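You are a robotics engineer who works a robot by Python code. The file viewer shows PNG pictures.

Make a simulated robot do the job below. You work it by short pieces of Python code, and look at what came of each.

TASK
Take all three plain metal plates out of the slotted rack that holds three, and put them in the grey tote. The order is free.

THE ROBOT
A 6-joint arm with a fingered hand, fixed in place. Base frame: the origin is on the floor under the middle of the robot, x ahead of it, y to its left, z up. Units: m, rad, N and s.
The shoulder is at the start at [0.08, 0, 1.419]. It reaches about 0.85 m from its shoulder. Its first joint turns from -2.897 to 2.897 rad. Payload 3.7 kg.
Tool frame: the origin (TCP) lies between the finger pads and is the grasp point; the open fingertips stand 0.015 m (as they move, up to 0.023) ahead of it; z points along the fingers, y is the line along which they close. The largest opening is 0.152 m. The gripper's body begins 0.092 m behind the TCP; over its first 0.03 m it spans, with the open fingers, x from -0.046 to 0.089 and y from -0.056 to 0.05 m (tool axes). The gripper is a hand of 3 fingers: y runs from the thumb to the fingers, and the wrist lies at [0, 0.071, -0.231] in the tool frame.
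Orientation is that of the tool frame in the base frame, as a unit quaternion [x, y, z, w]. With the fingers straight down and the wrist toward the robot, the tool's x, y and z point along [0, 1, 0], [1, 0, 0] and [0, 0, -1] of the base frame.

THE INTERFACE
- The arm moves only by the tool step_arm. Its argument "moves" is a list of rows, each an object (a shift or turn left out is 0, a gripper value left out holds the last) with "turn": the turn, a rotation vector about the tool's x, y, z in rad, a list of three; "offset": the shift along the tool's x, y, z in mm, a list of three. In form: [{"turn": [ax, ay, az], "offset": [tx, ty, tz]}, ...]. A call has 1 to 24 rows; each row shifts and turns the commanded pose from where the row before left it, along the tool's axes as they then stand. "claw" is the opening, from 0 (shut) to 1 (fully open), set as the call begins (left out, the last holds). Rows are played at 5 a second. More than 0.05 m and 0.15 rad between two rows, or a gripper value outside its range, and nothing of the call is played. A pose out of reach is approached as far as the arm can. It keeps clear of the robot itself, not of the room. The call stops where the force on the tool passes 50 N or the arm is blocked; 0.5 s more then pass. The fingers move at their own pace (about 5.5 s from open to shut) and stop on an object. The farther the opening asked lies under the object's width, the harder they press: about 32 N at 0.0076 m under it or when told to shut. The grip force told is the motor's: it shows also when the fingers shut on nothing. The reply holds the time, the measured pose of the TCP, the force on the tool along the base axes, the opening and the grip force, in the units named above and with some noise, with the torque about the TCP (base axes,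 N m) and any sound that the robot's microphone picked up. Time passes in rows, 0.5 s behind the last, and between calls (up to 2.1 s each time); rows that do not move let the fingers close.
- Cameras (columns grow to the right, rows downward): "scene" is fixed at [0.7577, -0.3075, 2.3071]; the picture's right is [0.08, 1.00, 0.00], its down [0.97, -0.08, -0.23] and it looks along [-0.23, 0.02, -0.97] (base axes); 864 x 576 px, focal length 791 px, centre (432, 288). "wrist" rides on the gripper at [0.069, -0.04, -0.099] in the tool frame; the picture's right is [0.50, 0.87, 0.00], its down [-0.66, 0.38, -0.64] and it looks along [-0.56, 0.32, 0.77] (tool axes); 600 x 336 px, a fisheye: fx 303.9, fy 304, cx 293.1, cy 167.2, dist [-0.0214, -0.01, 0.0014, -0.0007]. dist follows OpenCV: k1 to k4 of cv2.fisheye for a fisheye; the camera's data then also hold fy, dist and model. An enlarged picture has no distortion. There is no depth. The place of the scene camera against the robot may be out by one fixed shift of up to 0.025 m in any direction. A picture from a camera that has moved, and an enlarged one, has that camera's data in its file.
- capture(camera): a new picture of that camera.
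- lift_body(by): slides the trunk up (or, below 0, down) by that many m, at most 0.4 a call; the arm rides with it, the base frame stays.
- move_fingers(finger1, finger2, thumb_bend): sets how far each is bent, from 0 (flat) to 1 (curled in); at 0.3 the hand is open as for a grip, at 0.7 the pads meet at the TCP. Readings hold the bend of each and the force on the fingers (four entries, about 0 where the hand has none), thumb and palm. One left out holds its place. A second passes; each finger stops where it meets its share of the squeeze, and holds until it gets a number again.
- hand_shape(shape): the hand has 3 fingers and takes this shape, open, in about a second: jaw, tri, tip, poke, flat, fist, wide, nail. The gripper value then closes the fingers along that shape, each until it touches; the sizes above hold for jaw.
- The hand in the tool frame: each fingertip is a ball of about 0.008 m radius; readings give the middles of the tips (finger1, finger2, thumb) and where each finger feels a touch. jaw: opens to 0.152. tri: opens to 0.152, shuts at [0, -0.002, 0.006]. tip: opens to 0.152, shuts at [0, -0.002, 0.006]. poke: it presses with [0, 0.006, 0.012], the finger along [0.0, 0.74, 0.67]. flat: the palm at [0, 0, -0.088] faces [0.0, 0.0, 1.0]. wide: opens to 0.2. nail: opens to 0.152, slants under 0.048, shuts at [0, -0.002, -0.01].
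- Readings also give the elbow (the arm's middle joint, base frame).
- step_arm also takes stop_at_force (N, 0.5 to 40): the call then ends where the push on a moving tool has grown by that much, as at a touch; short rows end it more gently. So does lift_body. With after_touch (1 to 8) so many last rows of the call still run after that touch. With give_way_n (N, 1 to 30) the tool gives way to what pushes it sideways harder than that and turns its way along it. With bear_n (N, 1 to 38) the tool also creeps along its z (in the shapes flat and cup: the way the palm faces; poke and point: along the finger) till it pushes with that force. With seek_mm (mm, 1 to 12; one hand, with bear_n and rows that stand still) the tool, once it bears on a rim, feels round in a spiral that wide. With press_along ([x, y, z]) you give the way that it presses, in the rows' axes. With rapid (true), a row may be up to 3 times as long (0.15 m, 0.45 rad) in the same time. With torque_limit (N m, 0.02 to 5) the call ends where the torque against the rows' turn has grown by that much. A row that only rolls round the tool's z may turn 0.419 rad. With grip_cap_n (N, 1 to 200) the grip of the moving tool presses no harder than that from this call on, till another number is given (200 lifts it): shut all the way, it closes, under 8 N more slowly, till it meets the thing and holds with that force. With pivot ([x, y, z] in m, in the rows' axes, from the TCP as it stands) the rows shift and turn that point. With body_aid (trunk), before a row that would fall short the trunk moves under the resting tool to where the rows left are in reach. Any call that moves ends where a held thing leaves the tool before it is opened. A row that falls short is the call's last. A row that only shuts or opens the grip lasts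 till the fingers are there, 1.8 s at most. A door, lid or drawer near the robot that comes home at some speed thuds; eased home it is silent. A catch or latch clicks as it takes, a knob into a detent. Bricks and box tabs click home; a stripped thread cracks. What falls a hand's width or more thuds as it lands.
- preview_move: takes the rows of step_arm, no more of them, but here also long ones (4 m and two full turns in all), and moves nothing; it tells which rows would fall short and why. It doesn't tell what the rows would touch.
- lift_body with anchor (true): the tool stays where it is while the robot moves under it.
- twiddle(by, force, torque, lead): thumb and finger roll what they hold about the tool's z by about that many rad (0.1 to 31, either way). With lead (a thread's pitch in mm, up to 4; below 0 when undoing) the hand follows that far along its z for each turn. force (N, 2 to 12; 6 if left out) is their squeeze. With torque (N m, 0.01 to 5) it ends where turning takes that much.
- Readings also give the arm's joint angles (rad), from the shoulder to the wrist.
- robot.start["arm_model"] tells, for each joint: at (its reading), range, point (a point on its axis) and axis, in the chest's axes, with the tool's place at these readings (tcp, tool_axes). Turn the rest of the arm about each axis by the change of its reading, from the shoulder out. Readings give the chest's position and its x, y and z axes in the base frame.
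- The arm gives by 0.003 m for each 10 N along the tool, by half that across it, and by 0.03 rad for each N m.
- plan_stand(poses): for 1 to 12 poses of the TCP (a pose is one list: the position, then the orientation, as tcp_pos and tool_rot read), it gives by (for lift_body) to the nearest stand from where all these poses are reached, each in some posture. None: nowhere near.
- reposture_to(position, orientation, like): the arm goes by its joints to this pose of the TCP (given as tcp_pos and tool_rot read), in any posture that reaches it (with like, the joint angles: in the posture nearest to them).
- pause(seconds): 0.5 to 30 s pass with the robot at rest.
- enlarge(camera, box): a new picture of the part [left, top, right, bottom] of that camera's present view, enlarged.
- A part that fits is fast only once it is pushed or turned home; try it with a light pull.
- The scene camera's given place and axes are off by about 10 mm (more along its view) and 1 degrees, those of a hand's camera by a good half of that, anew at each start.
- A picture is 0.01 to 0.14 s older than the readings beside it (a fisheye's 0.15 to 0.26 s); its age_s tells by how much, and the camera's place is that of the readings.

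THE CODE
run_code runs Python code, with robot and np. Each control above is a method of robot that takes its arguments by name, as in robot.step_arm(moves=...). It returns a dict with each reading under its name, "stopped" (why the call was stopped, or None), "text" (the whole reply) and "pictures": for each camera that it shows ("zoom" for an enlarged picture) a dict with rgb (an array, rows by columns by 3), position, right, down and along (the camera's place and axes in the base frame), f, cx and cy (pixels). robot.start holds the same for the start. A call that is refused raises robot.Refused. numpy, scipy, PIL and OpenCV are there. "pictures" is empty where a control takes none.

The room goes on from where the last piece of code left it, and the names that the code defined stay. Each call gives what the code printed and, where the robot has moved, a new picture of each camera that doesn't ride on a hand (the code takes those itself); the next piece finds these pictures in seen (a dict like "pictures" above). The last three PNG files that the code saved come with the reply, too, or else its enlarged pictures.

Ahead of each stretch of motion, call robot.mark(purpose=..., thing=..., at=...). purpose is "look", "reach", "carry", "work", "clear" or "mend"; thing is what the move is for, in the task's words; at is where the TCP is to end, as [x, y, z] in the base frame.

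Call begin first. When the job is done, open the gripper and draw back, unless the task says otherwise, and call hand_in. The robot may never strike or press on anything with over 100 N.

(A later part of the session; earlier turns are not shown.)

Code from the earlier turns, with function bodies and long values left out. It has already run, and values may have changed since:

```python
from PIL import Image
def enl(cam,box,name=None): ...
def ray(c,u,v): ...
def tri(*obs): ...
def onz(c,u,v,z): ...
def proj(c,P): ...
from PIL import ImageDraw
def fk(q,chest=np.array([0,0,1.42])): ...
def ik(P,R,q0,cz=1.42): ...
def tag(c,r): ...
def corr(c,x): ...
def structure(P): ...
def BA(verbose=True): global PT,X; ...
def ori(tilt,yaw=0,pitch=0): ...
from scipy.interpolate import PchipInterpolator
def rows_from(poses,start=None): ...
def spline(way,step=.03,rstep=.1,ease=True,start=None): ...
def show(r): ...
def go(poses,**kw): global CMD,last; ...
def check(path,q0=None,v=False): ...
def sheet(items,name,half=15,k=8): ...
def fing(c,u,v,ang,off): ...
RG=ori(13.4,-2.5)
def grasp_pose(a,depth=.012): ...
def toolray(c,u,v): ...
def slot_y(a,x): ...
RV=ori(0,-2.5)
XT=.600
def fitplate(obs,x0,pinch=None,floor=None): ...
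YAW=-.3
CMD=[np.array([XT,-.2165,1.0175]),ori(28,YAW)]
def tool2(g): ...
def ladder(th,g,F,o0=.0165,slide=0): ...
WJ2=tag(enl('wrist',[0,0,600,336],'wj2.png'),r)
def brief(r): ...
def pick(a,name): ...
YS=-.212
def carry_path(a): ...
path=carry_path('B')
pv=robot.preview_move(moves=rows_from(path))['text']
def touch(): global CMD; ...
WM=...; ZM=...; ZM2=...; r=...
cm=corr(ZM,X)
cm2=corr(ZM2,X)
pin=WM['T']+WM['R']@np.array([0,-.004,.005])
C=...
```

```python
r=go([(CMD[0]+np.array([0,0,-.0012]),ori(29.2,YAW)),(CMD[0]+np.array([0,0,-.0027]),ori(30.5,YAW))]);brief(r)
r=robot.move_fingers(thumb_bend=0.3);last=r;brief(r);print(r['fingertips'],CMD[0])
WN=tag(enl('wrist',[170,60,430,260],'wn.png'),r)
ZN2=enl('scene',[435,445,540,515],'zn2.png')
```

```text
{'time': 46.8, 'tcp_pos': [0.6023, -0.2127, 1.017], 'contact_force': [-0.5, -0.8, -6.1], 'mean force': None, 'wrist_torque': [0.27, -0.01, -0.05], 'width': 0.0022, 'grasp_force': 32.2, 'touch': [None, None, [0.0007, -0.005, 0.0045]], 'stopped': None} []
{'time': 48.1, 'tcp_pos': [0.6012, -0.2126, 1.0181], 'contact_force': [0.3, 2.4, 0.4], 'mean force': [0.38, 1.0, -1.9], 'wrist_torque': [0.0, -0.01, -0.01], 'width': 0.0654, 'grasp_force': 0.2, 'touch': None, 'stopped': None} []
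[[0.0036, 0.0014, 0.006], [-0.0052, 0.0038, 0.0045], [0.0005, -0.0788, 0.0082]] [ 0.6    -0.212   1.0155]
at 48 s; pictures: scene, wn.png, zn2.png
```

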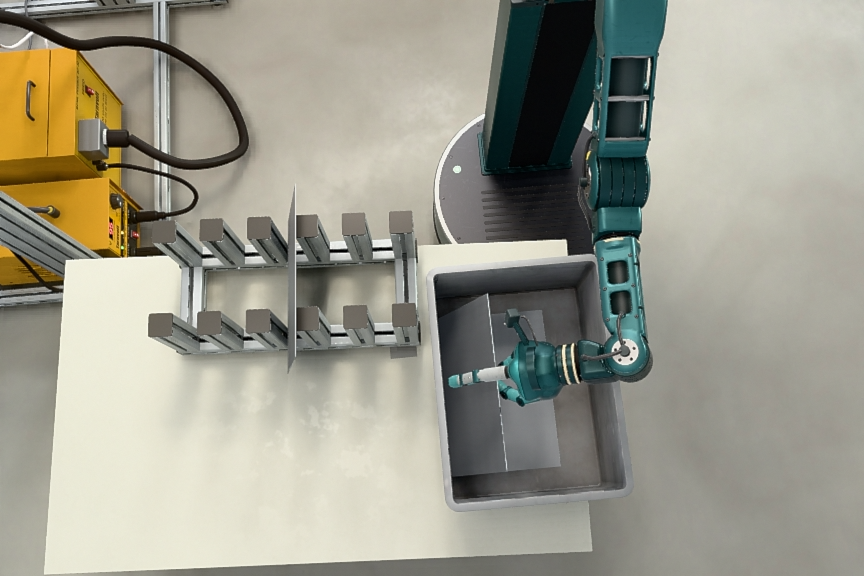

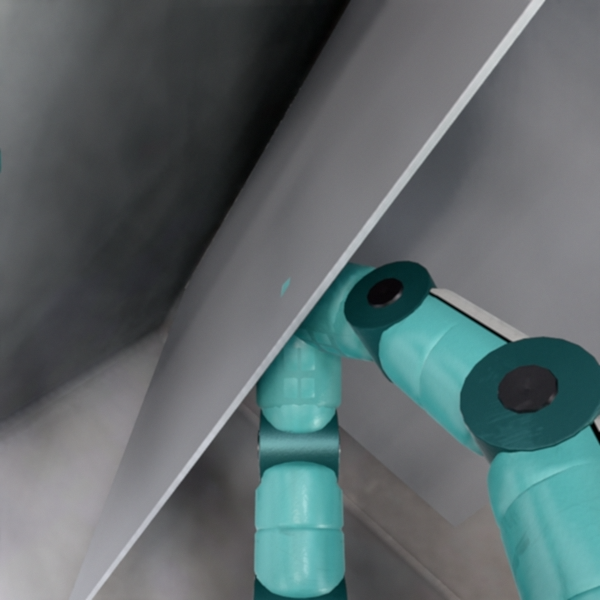

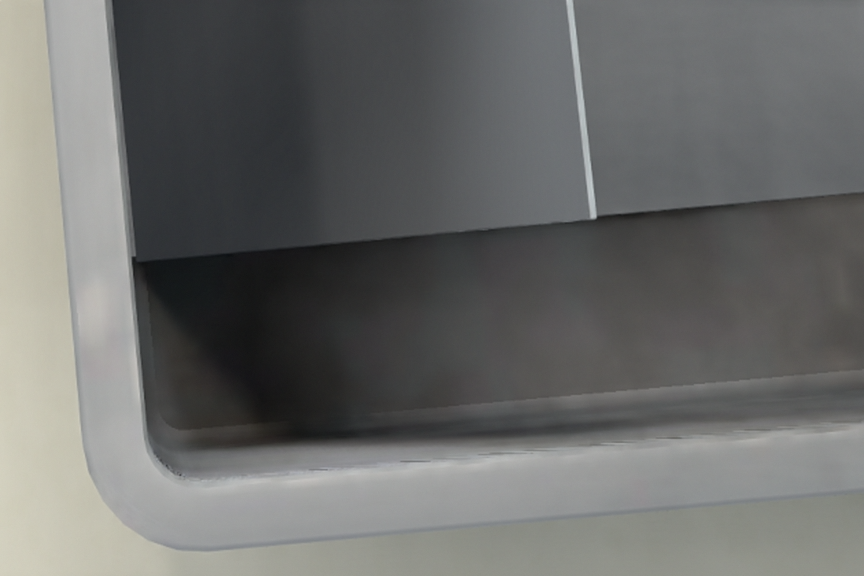

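```python
CMD[0]=np.array([.601,-.2125,1.0178]);XT=.601
def letdown(F,g0,thend=11):
    gf=PchipInterpolator([9,20,30,45,66],[6,13.2,21,27.5,g0]);sf=PchipInterpolator([9,20,40,66],[.0055,.0035,.003,0])
    ths=[63.5,61,57.5,53.5,49.5,45.5,41.5,37.5,33.5,29.5,26,22.5,19,16,13.2,thend]
    out=[]
    for th in ths:
        g=float(gf(th));t=ladder(th,g,F,.0155,float(sf(th)))[0]
        out.append((np.array([XT,t[0],t[1]]),ori(g,YAW,float(np.interp(th,[9,45],[4.5,0])))))
    return out
F2=np.array([-.2978,.8495])
path=letdown(F2,30.5);check(path);print(path[0][0],path[-1][0])
pv=robot.preview_move(moves=rows_from(path))['text'];print(pv)
if pv.startswith('every row'):
    r=go(path);show(r)
    WO=tag(enl('wrist',[170,60,430,260],'wo.png'),r)
    ZO=enl('scene',[400,230,680,530],'zo.png')
    WO2=tag(enl('wrist',[0,0,600,336],'wo2.png'),r)
```

```text
rows 16 err 0.0 margin 0.424 max step 14.160049949244444 0.05232545630718423
[ 0.601  -0.2089  1.0164] [ 0.601  -0.1014  0.8826]
every row is in reach
fingertips at the last pose, as now bent (base frame): [[0.598, -0.101, 0.874], [0.607, -0.099, 0.876], [0.602, -0.18, 0.882]]
time: 51.7
tcp_pos: [0.5999, -0.1011, 0.8801]
tool_rot: [0.0, 0.997, -0.062, 0.039]
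contact_force: [0.2, 1.5, -3.1]
wrist_torque: [-0.01, 0.01, 0.02]
width: 0.0754
grasp_force: 0.1
shape: fingers
bend: [0.71, 0.71, 0.31]
finger forces: [0.0, 0.1, 0.0, 0.0, 0.0, 0.0]
fingertips: [[0.0036, 0.0014, 0.006], [-0.0056, 0.0034, 0.0049], [-0.0001, -0.0876, 0.0055]]
joint angles: [0.005, 0.733, 0.0, 0.625, -0.846, -1.368, -1.361]
elbow: [0.3351, -0.0002, 1.1897]
joints allow a turn about the tool's z of: [0.175, -1.222]
trunk travel left (down, up): [-0.78, 0.06]
chest position: [0.0007, 0.0004, 1.4197]
chest axes: [[1.0, 0.0001, -0.0005], [-0.0001, 1.0, -0.0001], [0.0005, 0.0001, 1.0]]
at 52 s; pictures: scene, wo.png, zo.png, wo2.png
```

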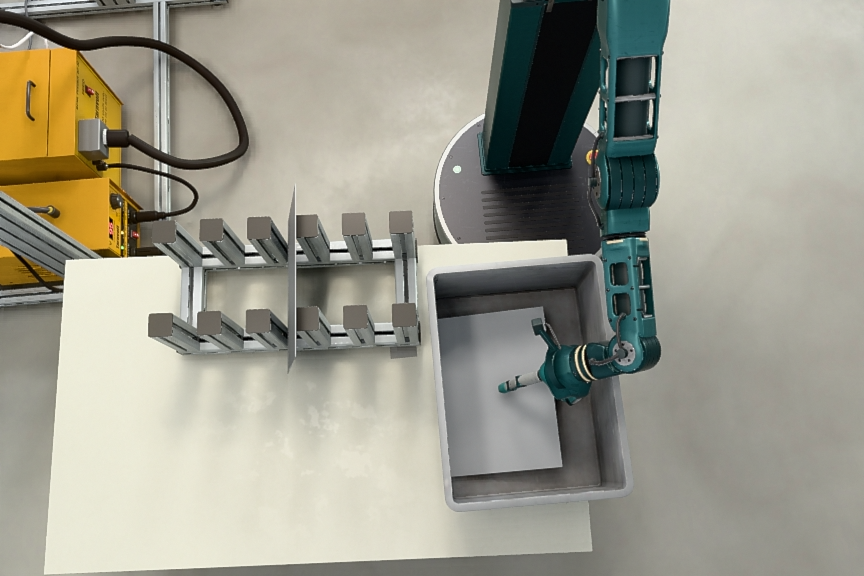

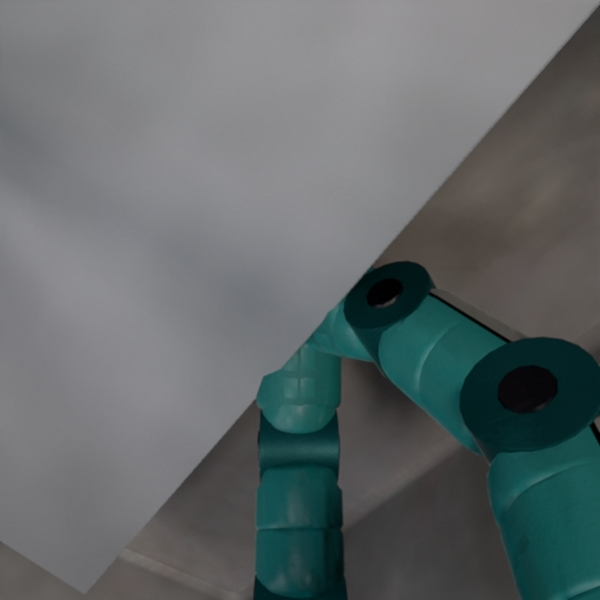

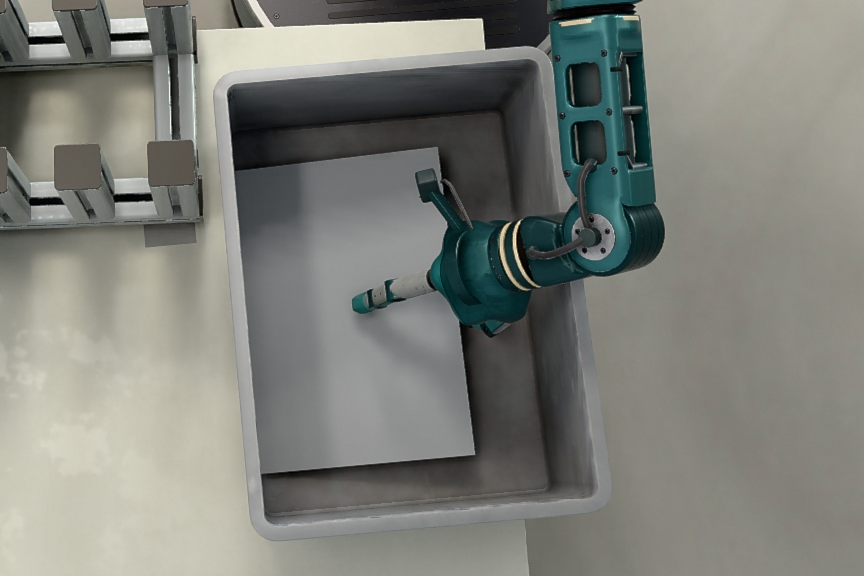

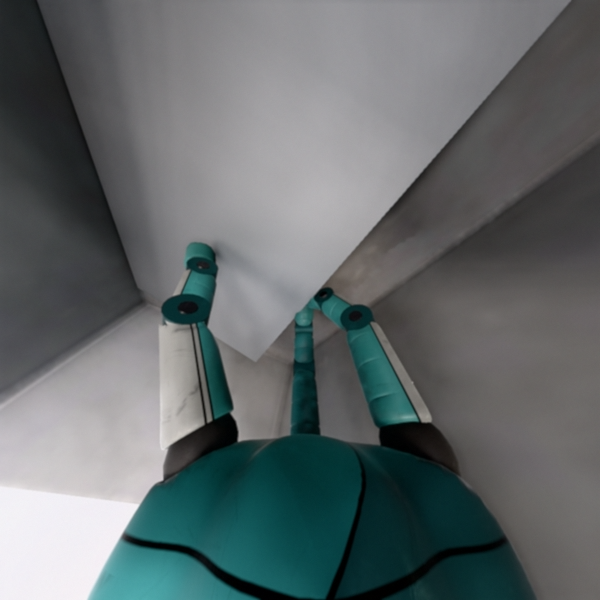

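```python
robot.mark(purpose='clear',thing='second metal plate',at=[float(a) for a in CMD[0]])
r=robot.move_fingers(finger1=0.56,finger2=0.56);last=r;show(r);print(CMD[0])
ZP=enl('scene',[400,230,680,530],'zp.png')
assert np.linalg.norm(r['contact_force'])<2.5
gC=grasp_pose('C',.013);preC=gC-RG[:,2]*.05;print(gC,preC)
path=spline([([.59,-.135,.96],ori(8,-.5,3)),([.55,-.215,1.07],ori(11,-1.5,1)),([.47,-.36,1.13],RG),(preC+np.array([.01,.03,.015]),RG),(preC,RG)],step=.037);check(path)
pv=robot.preview_move(moves=rows_from(path))['text'];print(pv)
if pv.startswith('every row'):
    robot.mark(purpose='reach',thing='third metal plate',at=[float(a) for a in gC])
    r=go(path,claw=.35);show(r)
    WK=tag(enl('wrist',[0,0,600,336]),r)
    im=Image.fromarray(WK['rgb']).resize((1200,1200),Image.LANCZOS);d=ImageDraw.Draw(im)
    for k in ('Cbn','Cbf','Ctn','Ctf'):
        u,v=2*proj(corr(WK,X),PT[k]);d.ellipse([u-3,v-3,u+3,v+3],outline='red')
    im.crop((200,0,1100,800)).save('wk.png')
```

```text
time: 53.6
tcp_pos: [0.6019, -0.1015, 0.8813]
tool_rot: [0.0, 0.997, -0.062, 0.039]
contact_force: [0.4, -1.0, 0.6]
mean force: [-0.04, 0.78, -0.68]
wrist_torque: [0.0, 0.04, 0.0]
width: 0.0952
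grasp_force: 0.0
shape: fingers
bend: [0.56, 0.56, 0.31]
finger forces: [0.0, 0.0, 0.0, 0.0, 0.0, 0.0]
fingertips: [[0.0304, 0.018, 0.0065], [-0.0308, 0.018, 0.0058], [-0.0001, -0.0876, 0.0055]]
joint angles: [0.007, 0.742, 0.0, 0.606, -0.848, -1.36, -1.354]
elbow: [0.3339, -0.0038, 1.1932]
trunk travel left (down, up): [-0.78, 0.06]
chest position: [0.0001, 0.0003, 1.4197]
chest axes: [[1.0, 0.0, -0.0001], [0.0, 1.0, -0.0001], [0.0001, 0.0001, 1.0]]
[ 0.601  -0.1014  0.8826]
[ 0.3971 -0.5204  1.0672] [ 0.3976 -0.5089  1.1158]
rows 18 err 0.0 margin 0.232 max step 37.29113495644048 0.01886791553669467
every row is in reach
fingertips at the last pose, as now bent (base frame): [[0.369, -0.492, 1.104], [0.43, -0.495, 1.104], [0.394, -0.596, 1.128]]
time: 57.6
tcp_pos: [0.4005, -0.5097, 1.1132]
tool_rot: [0.022, 0.993, -0.117, -0.003]
contact_force: [0.3, 0.3, 0.0]
wrist_torque: [-0.03, -0.03, 0.02]
width: 0.0538
grasp_force: 0.1
shape: jaw
bend: [0.56, 0.56, 0.56]
finger forces: [0.0, 0.0, 0.1, 0.0, 0.0, 0.0]
fingertips: [[0.0305, 0.0168, 0.0062], [-0.0305, 0.0183, 0.0063], [0.0004, -0.0352, 0.006]]
joint angles: [0.873, 0.796, 0.0, 1.361, -0.583, -1.407, -2.536]
elbow: [0.2531, -0.2057, 1.2041]
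joints allow a turn about the tool's z of: [1.396, -0.349]
trunk travel left (down, up): [-0.78, 0.06]
chest position: [0.0022, -0.0002, 1.4186]
chest axes: [[1.0, 0.0, -0.0002], [0.0, 1.0, 0.0003], [0.0002, -0.0003, 1.0]]
at 58 s; pictures: scene, zp.png, wk.png
```

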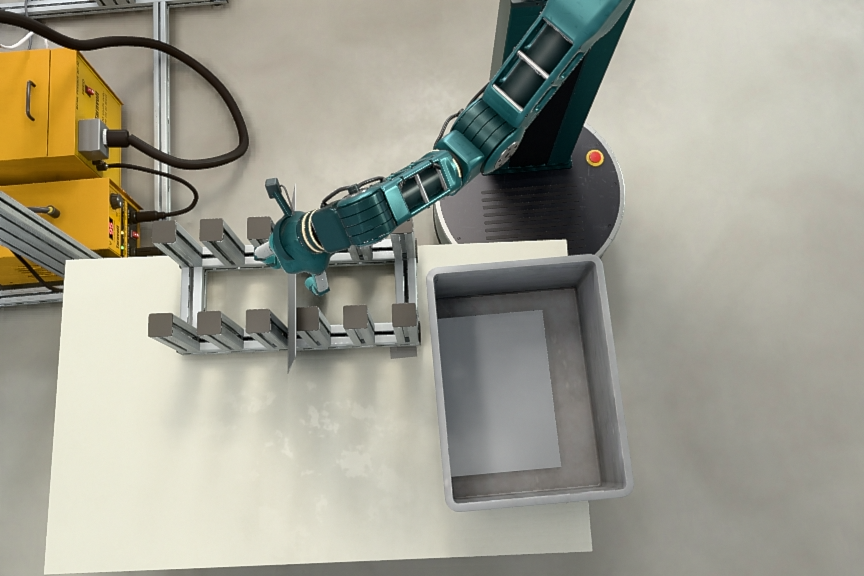

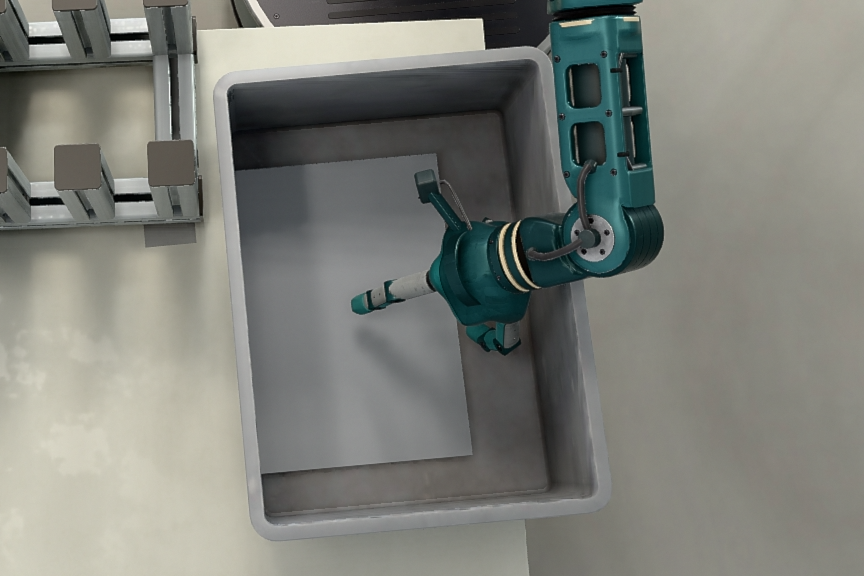

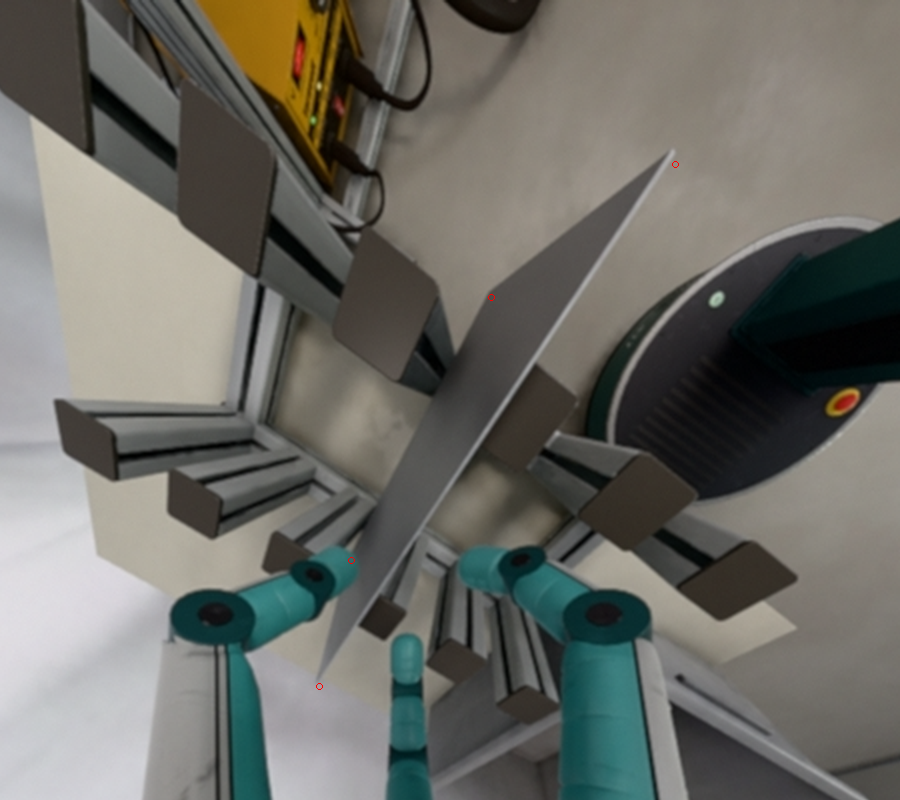

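```python
CMD[0]=CMD[0]+np.array([.0015,0,-.0015])
r=pick('C','third metal plate');print(CMD[0])
WQ=tag(enl('wrist',[170,60,430,260],'wq.png'),r)
ZQ=enl('scene',[230,170,390,380],'zq.png')
YS=-.2145
path=carry_path('C');check(path)
for P,R in path: print(P+R@np.array([0,-.003,.188]))
```

```text
{'time': 59.1, 'tcp_pos': [0.398, -0.5208, 1.0663], 'contact_force': [-0.7, 0.5, 0.1], 'mean force': None, 'wrist_torque': [-0.01, 0.0, 0.0], 'width': 0.0538, 'grasp_force': 0.1, 'touch': None, 'stopped': None} []
{'time': 62.1, 'tcp_pos': [0.3968, -0.5213, 1.0657], 'contact_force': [-0.4, -2.1, -0.2], 'mean force': [0.13, -0.48, 0.06], 'wrist_torque': [0.02, -0.02, 0.0], 'width': 0.0029, 'grasp_force': 32.1, 'touch': [None, None, [-0.0006, -0.0043, 0.0052]], 'stopped': None} []
{'time': 64.5, 'tcp_pos': [0.4014, -0.5457, 1.1143], 'contact_force': [-0.1, 0.3, -6.5], 'mean force': None, 'wrist_torque': [0.05, -0.03, 0.01], 'width': 0.0025, 'grasp_force': 32.1, 'touch': [None, None, [0.0003, -0.0038, 0.005]], 'stopped': None} []
[ 0.4021 -0.5452  1.115 ]
rows 24 err 0.0556 margin 0.0 max step 38.69434625921428 0.06160454637244132
[ 0.4055 -0.5485  0.938 ]
[ 0.4138 -0.5491  0.9591]
[ 0.4281 -0.5497  0.9876]
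[ 0.4448 -0.5499  1.0144]
[ 0.4667 -0.55    1.043 ]
[ 0.4888 -0.5501  1.0616]
[ 0.5082 -0.5417  1.0678]
[ 0.5275 -0.5186  1.0728]
[ 0.5454 -0.487   1.0764]
[ 0.5604 -0.4533  1.0786]
[ 0.5713 -0.4235  1.0792]
[ 0.5804 -0.3934  1.0784]
[ 0.5887 -0.3612  1.0761]
[ 0.5955 -0.3301  1.0726]
[ 0.5998 -0.3033  1.0678]
[ 0.6009 -0.2839  1.0612]
[ 0.6008 -0.2704  1.0384]
[ 0.6008 -0.2645  1.0065]
[ 0.6007 -0.2682  0.9781]
[ 0.6007 -0.2752  0.9493]
[ 0.6006 -0.2845  0.9209]
[ 0.6006 -0.2948  0.8935]
[ 0.6005 -0.3019  0.8747]
[ 0.6005 -0.3054  0.8654]
at 65 s; pictures: scene, wq.png, zq.png
```

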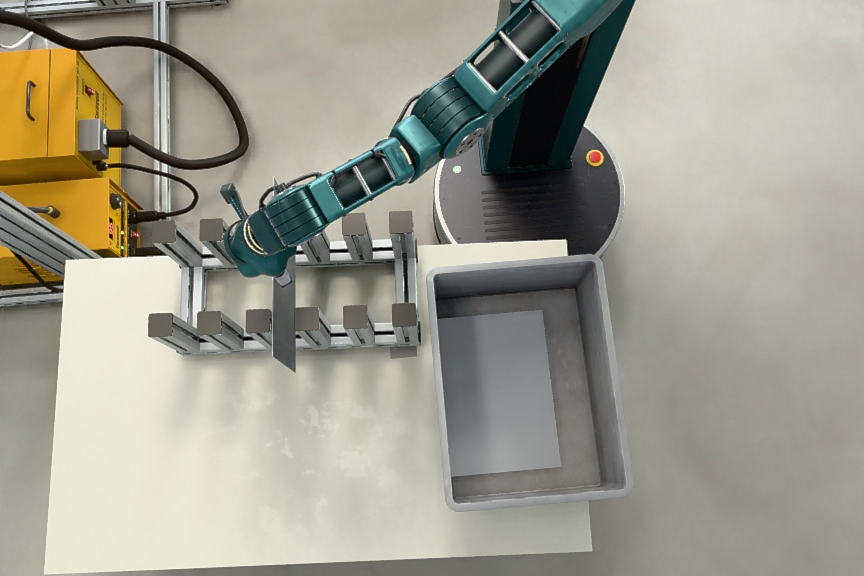

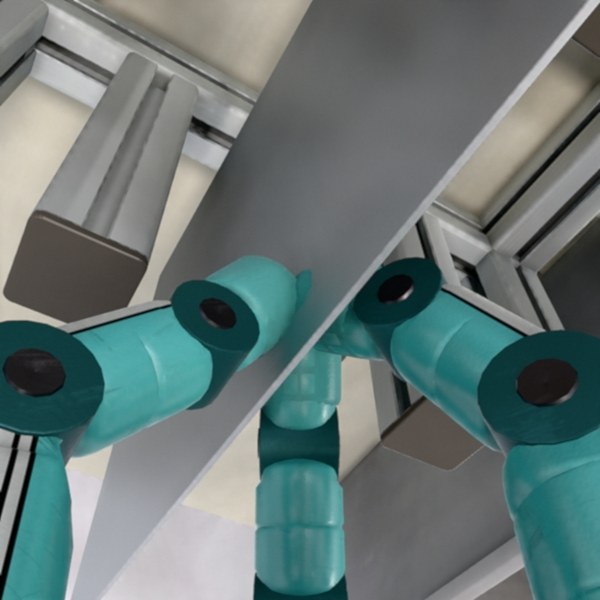

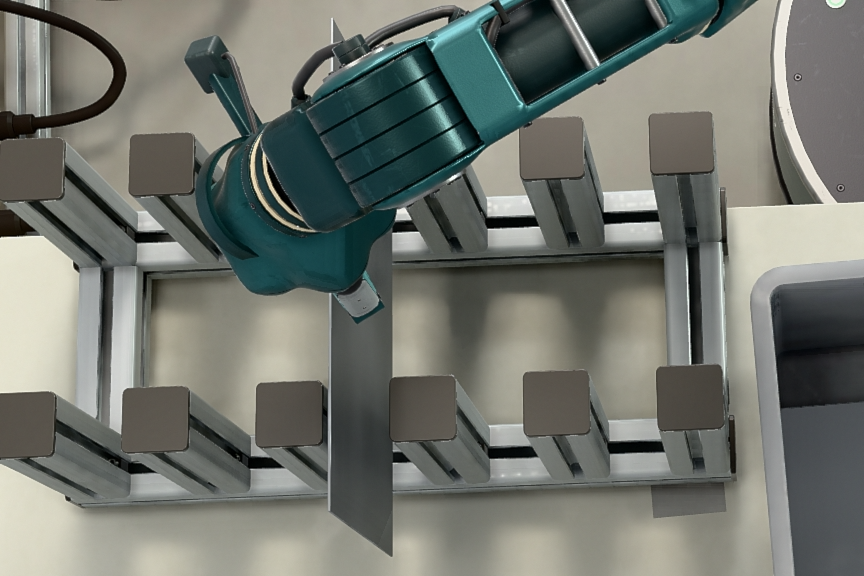

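```python
YS=-.2162
way=[([.406,slot_y('C',.406)+.003,1.195],RV),([.418,slot_y('C',.418)+.005,1.252],RV),([.49,-.44,1.268],ori(1,-2)),([.57,-.33,1.264],ori(3,-1)),([XT,-.265,1.25],ori(6,YAW)),([XT,-.225,1.18],ori(12,YAW)),([XT,YS,1.09],ori(21.5,YAW)),([XT,YS,1.03],ori(28,YAW))]
for st in np.arange(.028,.045,.001):
    path=spline(way,step=st)
    if len(path)<=24:break
check(path)
print(np.array([P+R@np.array([0,-.003,.188]) for P,R in path])[3:9])
pv=robot.preview_move(moves=rows_from(path))['text'];print(pv)
if pv.startswith('every row'):
    r=go(path);brief(r)
    if not r['stopped'] and r['contact_force'][2]<-4.5: r=touch()
    WR=tag(enl('wrist',[170,60,430,260],'wr.png'),r)
    ZR=enl('scene',[400,230,680,530],'zr.png')
    ZR2=enl('scene',[435,445,540,515],'zr2.png')
```

```text
rows 24 err 0.0 margin 0.132 max step 39.038856910353104 0.061629198143813145
[[ 0.4081 -0.5483  1.0267]
 [ 0.4154 -0.5473  1.06  ]
 [ 0.4265 -0.5402  1.0692]
 [ 0.4438 -0.5166  1.0748]
 [ 0.4643 -0.4846  1.0784]
 [ 0.4847 -0.4533  1.08  ]]
every row is in reach
fingertips at the last pose, as now bent (base frame): [[0.595, -0.216, 1.024], [0.605, -0.216, 1.024], [0.6, -0.227, 1.029]]
{'time': 70.0, 'tcp_pos': [0.6003, -0.2154, 1.0281], 'contact_force': [-0.3, 0.1, -6.4], 'mean force': None, 'wrist_torque': [0.24, 0.01, 0.02], 'width': 0.0025, 'grasp_force': 32.7, 'touch': [None, None, [0.0002, -0.005, 0.0046]], 'stopped': None} []
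{'time': 71.6, 'tcp_pos': [0.6019, -0.216, 1.0201], 'contact_force': [0.1, 0.8, -5.3], 'mean force': None, 'wrist_torque': [0.2, 0.0, -0.02], 'width': 0.0025, 'grasp_force': 31.9, 'touch': [None, None, [-0.0005, -0.0042, 0.0049]], 'stopped': "stopped in row 6: the force on the tool changed by as much as was asked; the commanded pose now lies on the row's line, as far along as the tool got"} []
at 72 s; pictures: scene, wr.png, zr.png, zr2.png
```

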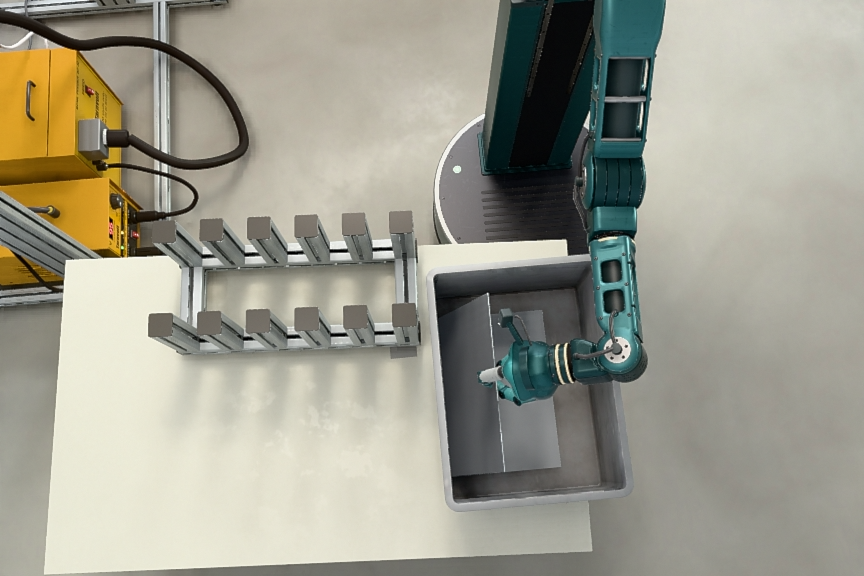

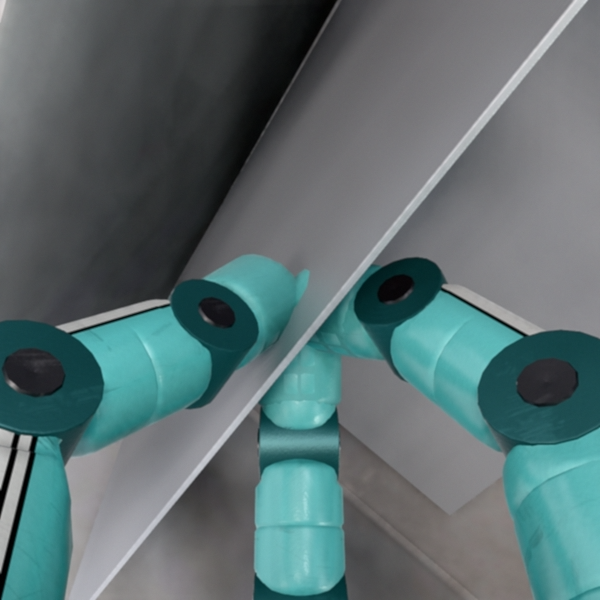

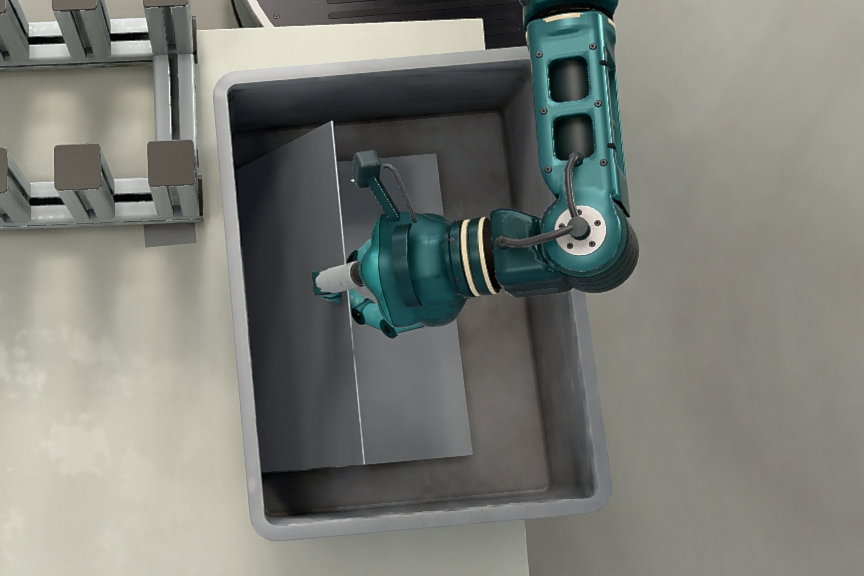

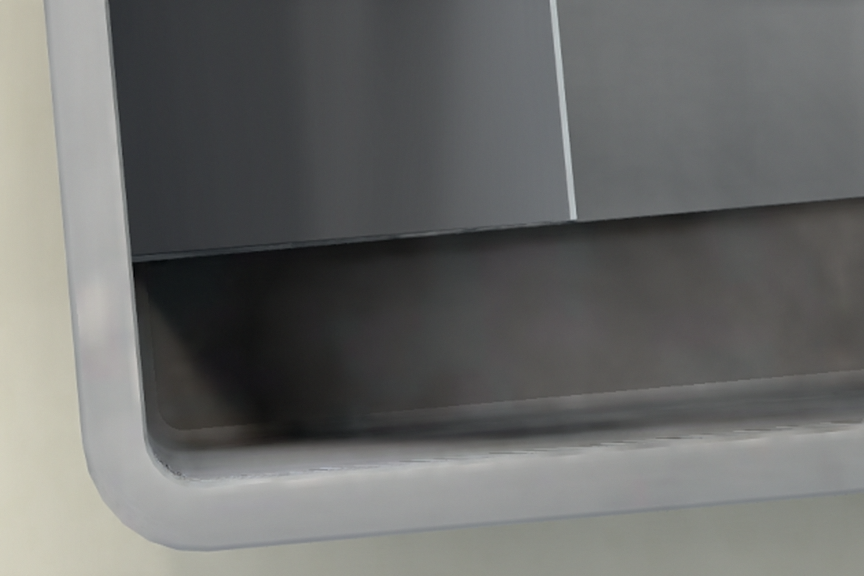

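```python
r=robot.move_fingers(thumb_bend=0.3);last=r;brief(r);print(r['fingertips'],CMD[0])
CMD[0]=(CMD[0]+np.array(r['tcp_pos']))/2
F3=np.array([-.2978,.851])
path=letdown(F3,28,thend=10.5);check(path)
pv=robot.preview_move(moves=rows_from(path))['text'];print(pv)
if pv.startswith('every row'):
    r=go(path);show(r);print(CMD[0])
    WS=tag(enl('wrist',[170,60,430,260],'ws.png'),r)
    ZS=enl('scene',[400,230,680,530],'zs.png')
```

```text
{'time': 72.9, 'tcp_pos': [0.5998, -0.2151, 1.0221], 'contact_force': [0.9, 1.2, -0.2], 'mean force': [0.03, 1.0, -1.82], 'wrist_torque': [0.01, -0.01, -0.04], 'width': 0.0688, 'grasp_force': 0.1, 'touch': None, 'stopped': None} []
[[0.005, 0.0032, 0.0044], [-0.0052, 0.0031, 0.0048], [0.0, -0.0808, 0.0078]] [ 0.601  -0.2162  1.0201]
rows 16 err 0.0 margin 0.419 max step 14.170513487948439 0.05232545630718423
every row is in reach
fingertips at the last pose, as now bent (base frame): [[0.596, -0.099, 0.876], [0.606, -0.099, 0.876], [0.601, -0.183, 0.883]]
time: 76.6
tcp_pos: [0.602, -0.1014, 0.8796]
tool_rot: [-0.001, 0.997, -0.061, 0.037]
contact_force: [0.4, 2.6, -2.4]
wrist_torque: [-0.02, 0.03, 0.01]
width: 0.0757
grasp_force: 0.0
shape: fingers
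bend: [0.71, 0.71, 0.31]
finger forces: [0.0, 0.1, 0.0, 0.0, 0.0, 0.0]
fingertips: [[0.005, 0.0032, 0.0044], [-0.0052, 0.0031, 0.0048], [-0.0005, -0.0876, 0.0058]]
joint angles: [0.005, 0.733, 0.0, 0.627, -0.843, -1.37, -1.367]
elbow: [0.3324, 0.0002, 1.1886]
joints allow a turn about the tool's z of: [0.175, -1.222]
trunk travel left (down, up): [-0.78, 0.06]
chest position: [0.001, -0.0006, 1.4186]
chest axes: [[1.0, 0.0001, -0.0004], [-0.0001, 1.0, -0.0001], [0.0004, 0.0001, 1.0]]
[ 0.601  -0.101   0.8825]
at 77 s; pictures: scene, ws.png, zs.png
```

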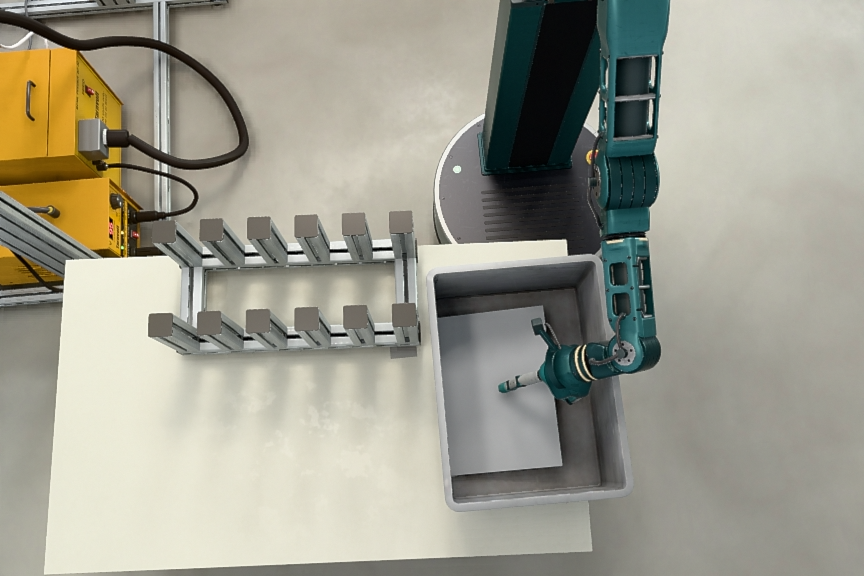

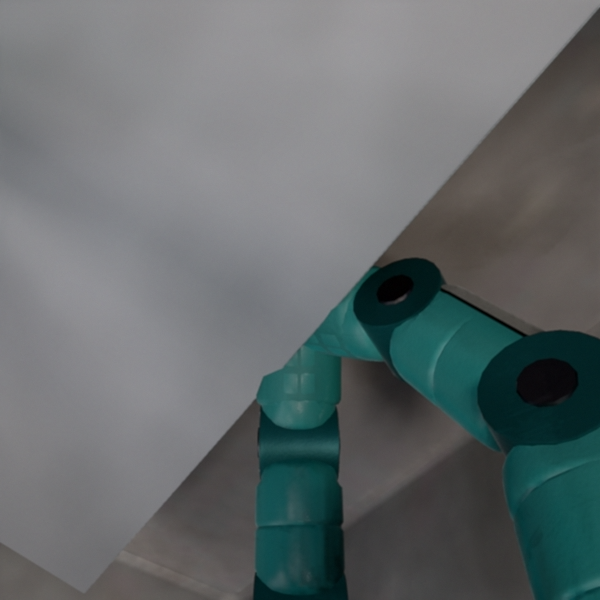

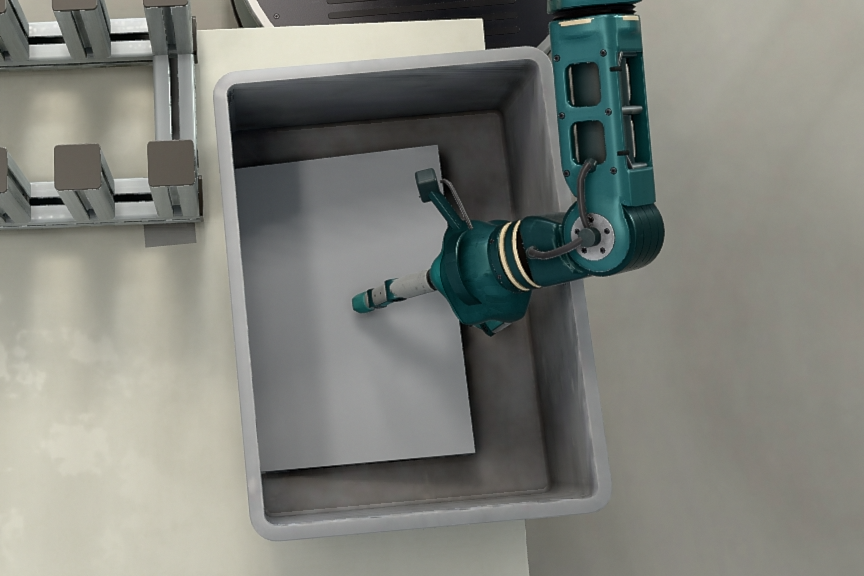

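```python
end=[.56,-.17,1.15]
robot.mark(purpose='clear',thing='third metal plate',at=end)
r=robot.move_fingers(finger1=0.56,finger2=0.56);last=r;show(r)
assert np.linalg.norm(r['contact_force'])<2.5
path=spline([([.59,-.13,.97],ori(8,YAW,4)),(end,ori(11,YAW,4))],step=.037);check(path)
pv=robot.preview_move(moves=rows_from(path))['text'];print(pv)
if pv.startswith('every row'):
    r=go(path,claw=1.0);show(r)
    ZT=enl('scene',[400,230,680,530],'zt.png')
    ZT2=enl('scene',[520,440,590,490],'zt2.png')
    WT=tag(enl('wrist',[150,0,450,220],'wt.png'),r)
```

```text
time: 78.4
tcp_pos: [0.601, -0.1024, 0.8814]
tool_rot: [0.0, 0.997, -0.061, 0.037]
contact_force: [0.2, 0.2, 0.1]
mean force: [0.13, 0.94, -0.77]
wrist_torque: [0.0, -0.02, 0.02]
width: 0.0949
grasp_force: 0.0
shape: fingers
bend: [0.56, 0.56, 0.31]
finger forces: [0.0, 0.1, 0.0, 0.1, 0.0, 0.1]
fingertips: [[0.0302, 0.0164, 0.0059], [-0.0304, 0.0178, 0.0061], [-0.0005, -0.0876, 0.0058]]
joint angles: [0.009, 0.744, 0.0, 0.607, -0.845, -1.363, -1.361]
elbow: [0.3376, -0.0008, 1.1944]
trunk travel left (down, up): [-0.78, 0.06]
chest position: [0.0006, -0.0006, 1.4186]
chest axes: [[1.0, 0.0, -0.0001], [0.0, 1.0, -0.0001], [0.0001, 0.0001, 1.0]]
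rows 10 err 0.0 margin 0.073 max step 34.61585541744634 0.010368102077413862
every row is in reach
fingertips at the last pose, as now bent (base frame): [[0.53, -0.155, 1.138], [0.589, -0.154, 1.142], [0.559, -0.258, 1.16]]
time: 80.8
tcp_pos: [0.5591, -0.1702, 1.1512]
tool_rot: [-0.003, 0.995, -0.097, 0.037]
contact_force: [0.4, 0.5, 0.1]
wrist_torque: [-0.01, 0.01, 0.03]
width: 0.1521
grasp_force: 0.0
shape: jaw
bend: [0.3, 0.3, 0.3]
finger forces: [0.0, 0.0, 0.0, 0.0, 0.0, 0.0]
fingertips: [[0.072, 0.0417, 0.0055], [-0.0732, 0.0419, 0.0058], [0.0002, -0.0851, 0.0059]]
joint angles: [0.122, 0.761, 0.0, 1.627, -0.958, -1.932, -2.246]
elbow: [0.3383, -0.0298, 1.1952]
joints allow a turn about the tool's z of: [0.175, -0.873]
trunk travel left (down, up): [-0.78, 0.06]
chest position: [0.0006, -0.0007, 1.4186]
chest axes: [[1.0, 0.0, -0.0001], [0.0, 1.0, 0.0], [0.0001, 0.0, 1.0]]
at 81 s; pictures: scene, zt.png, zt2.png, wt.png
```

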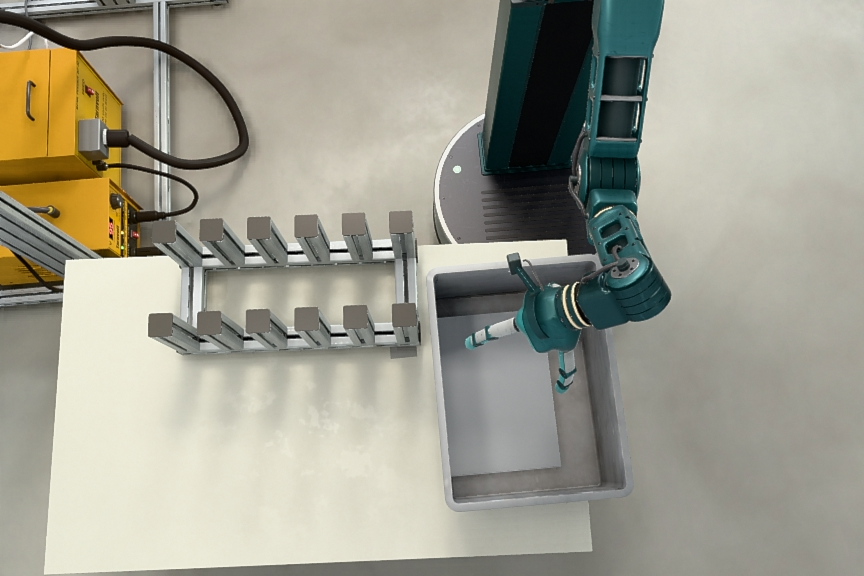

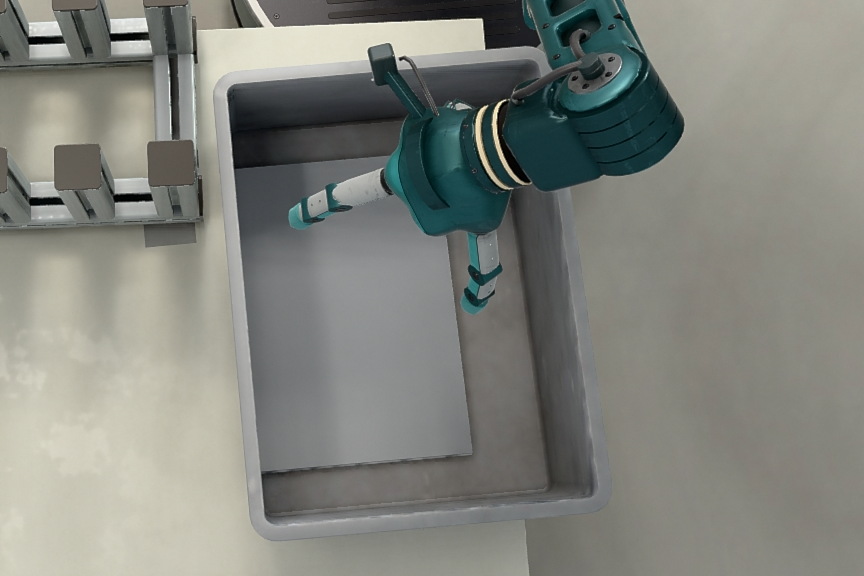

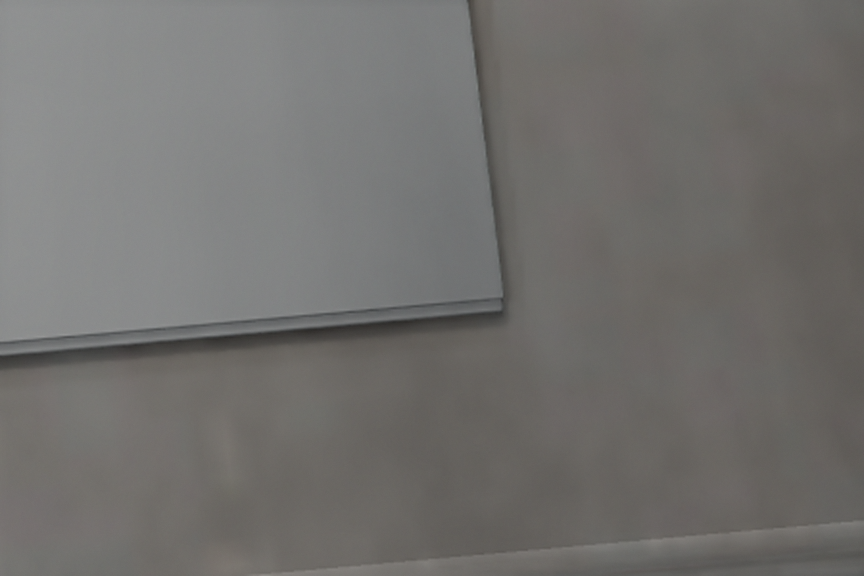

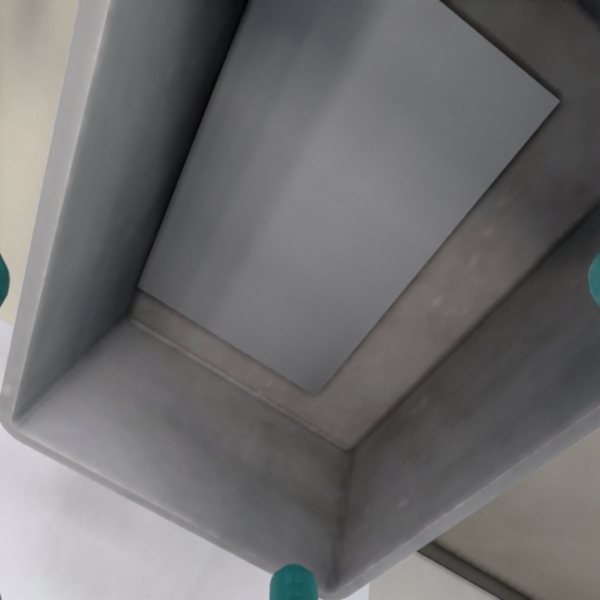

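Request:
hand_in()

```text
Handed in.
```

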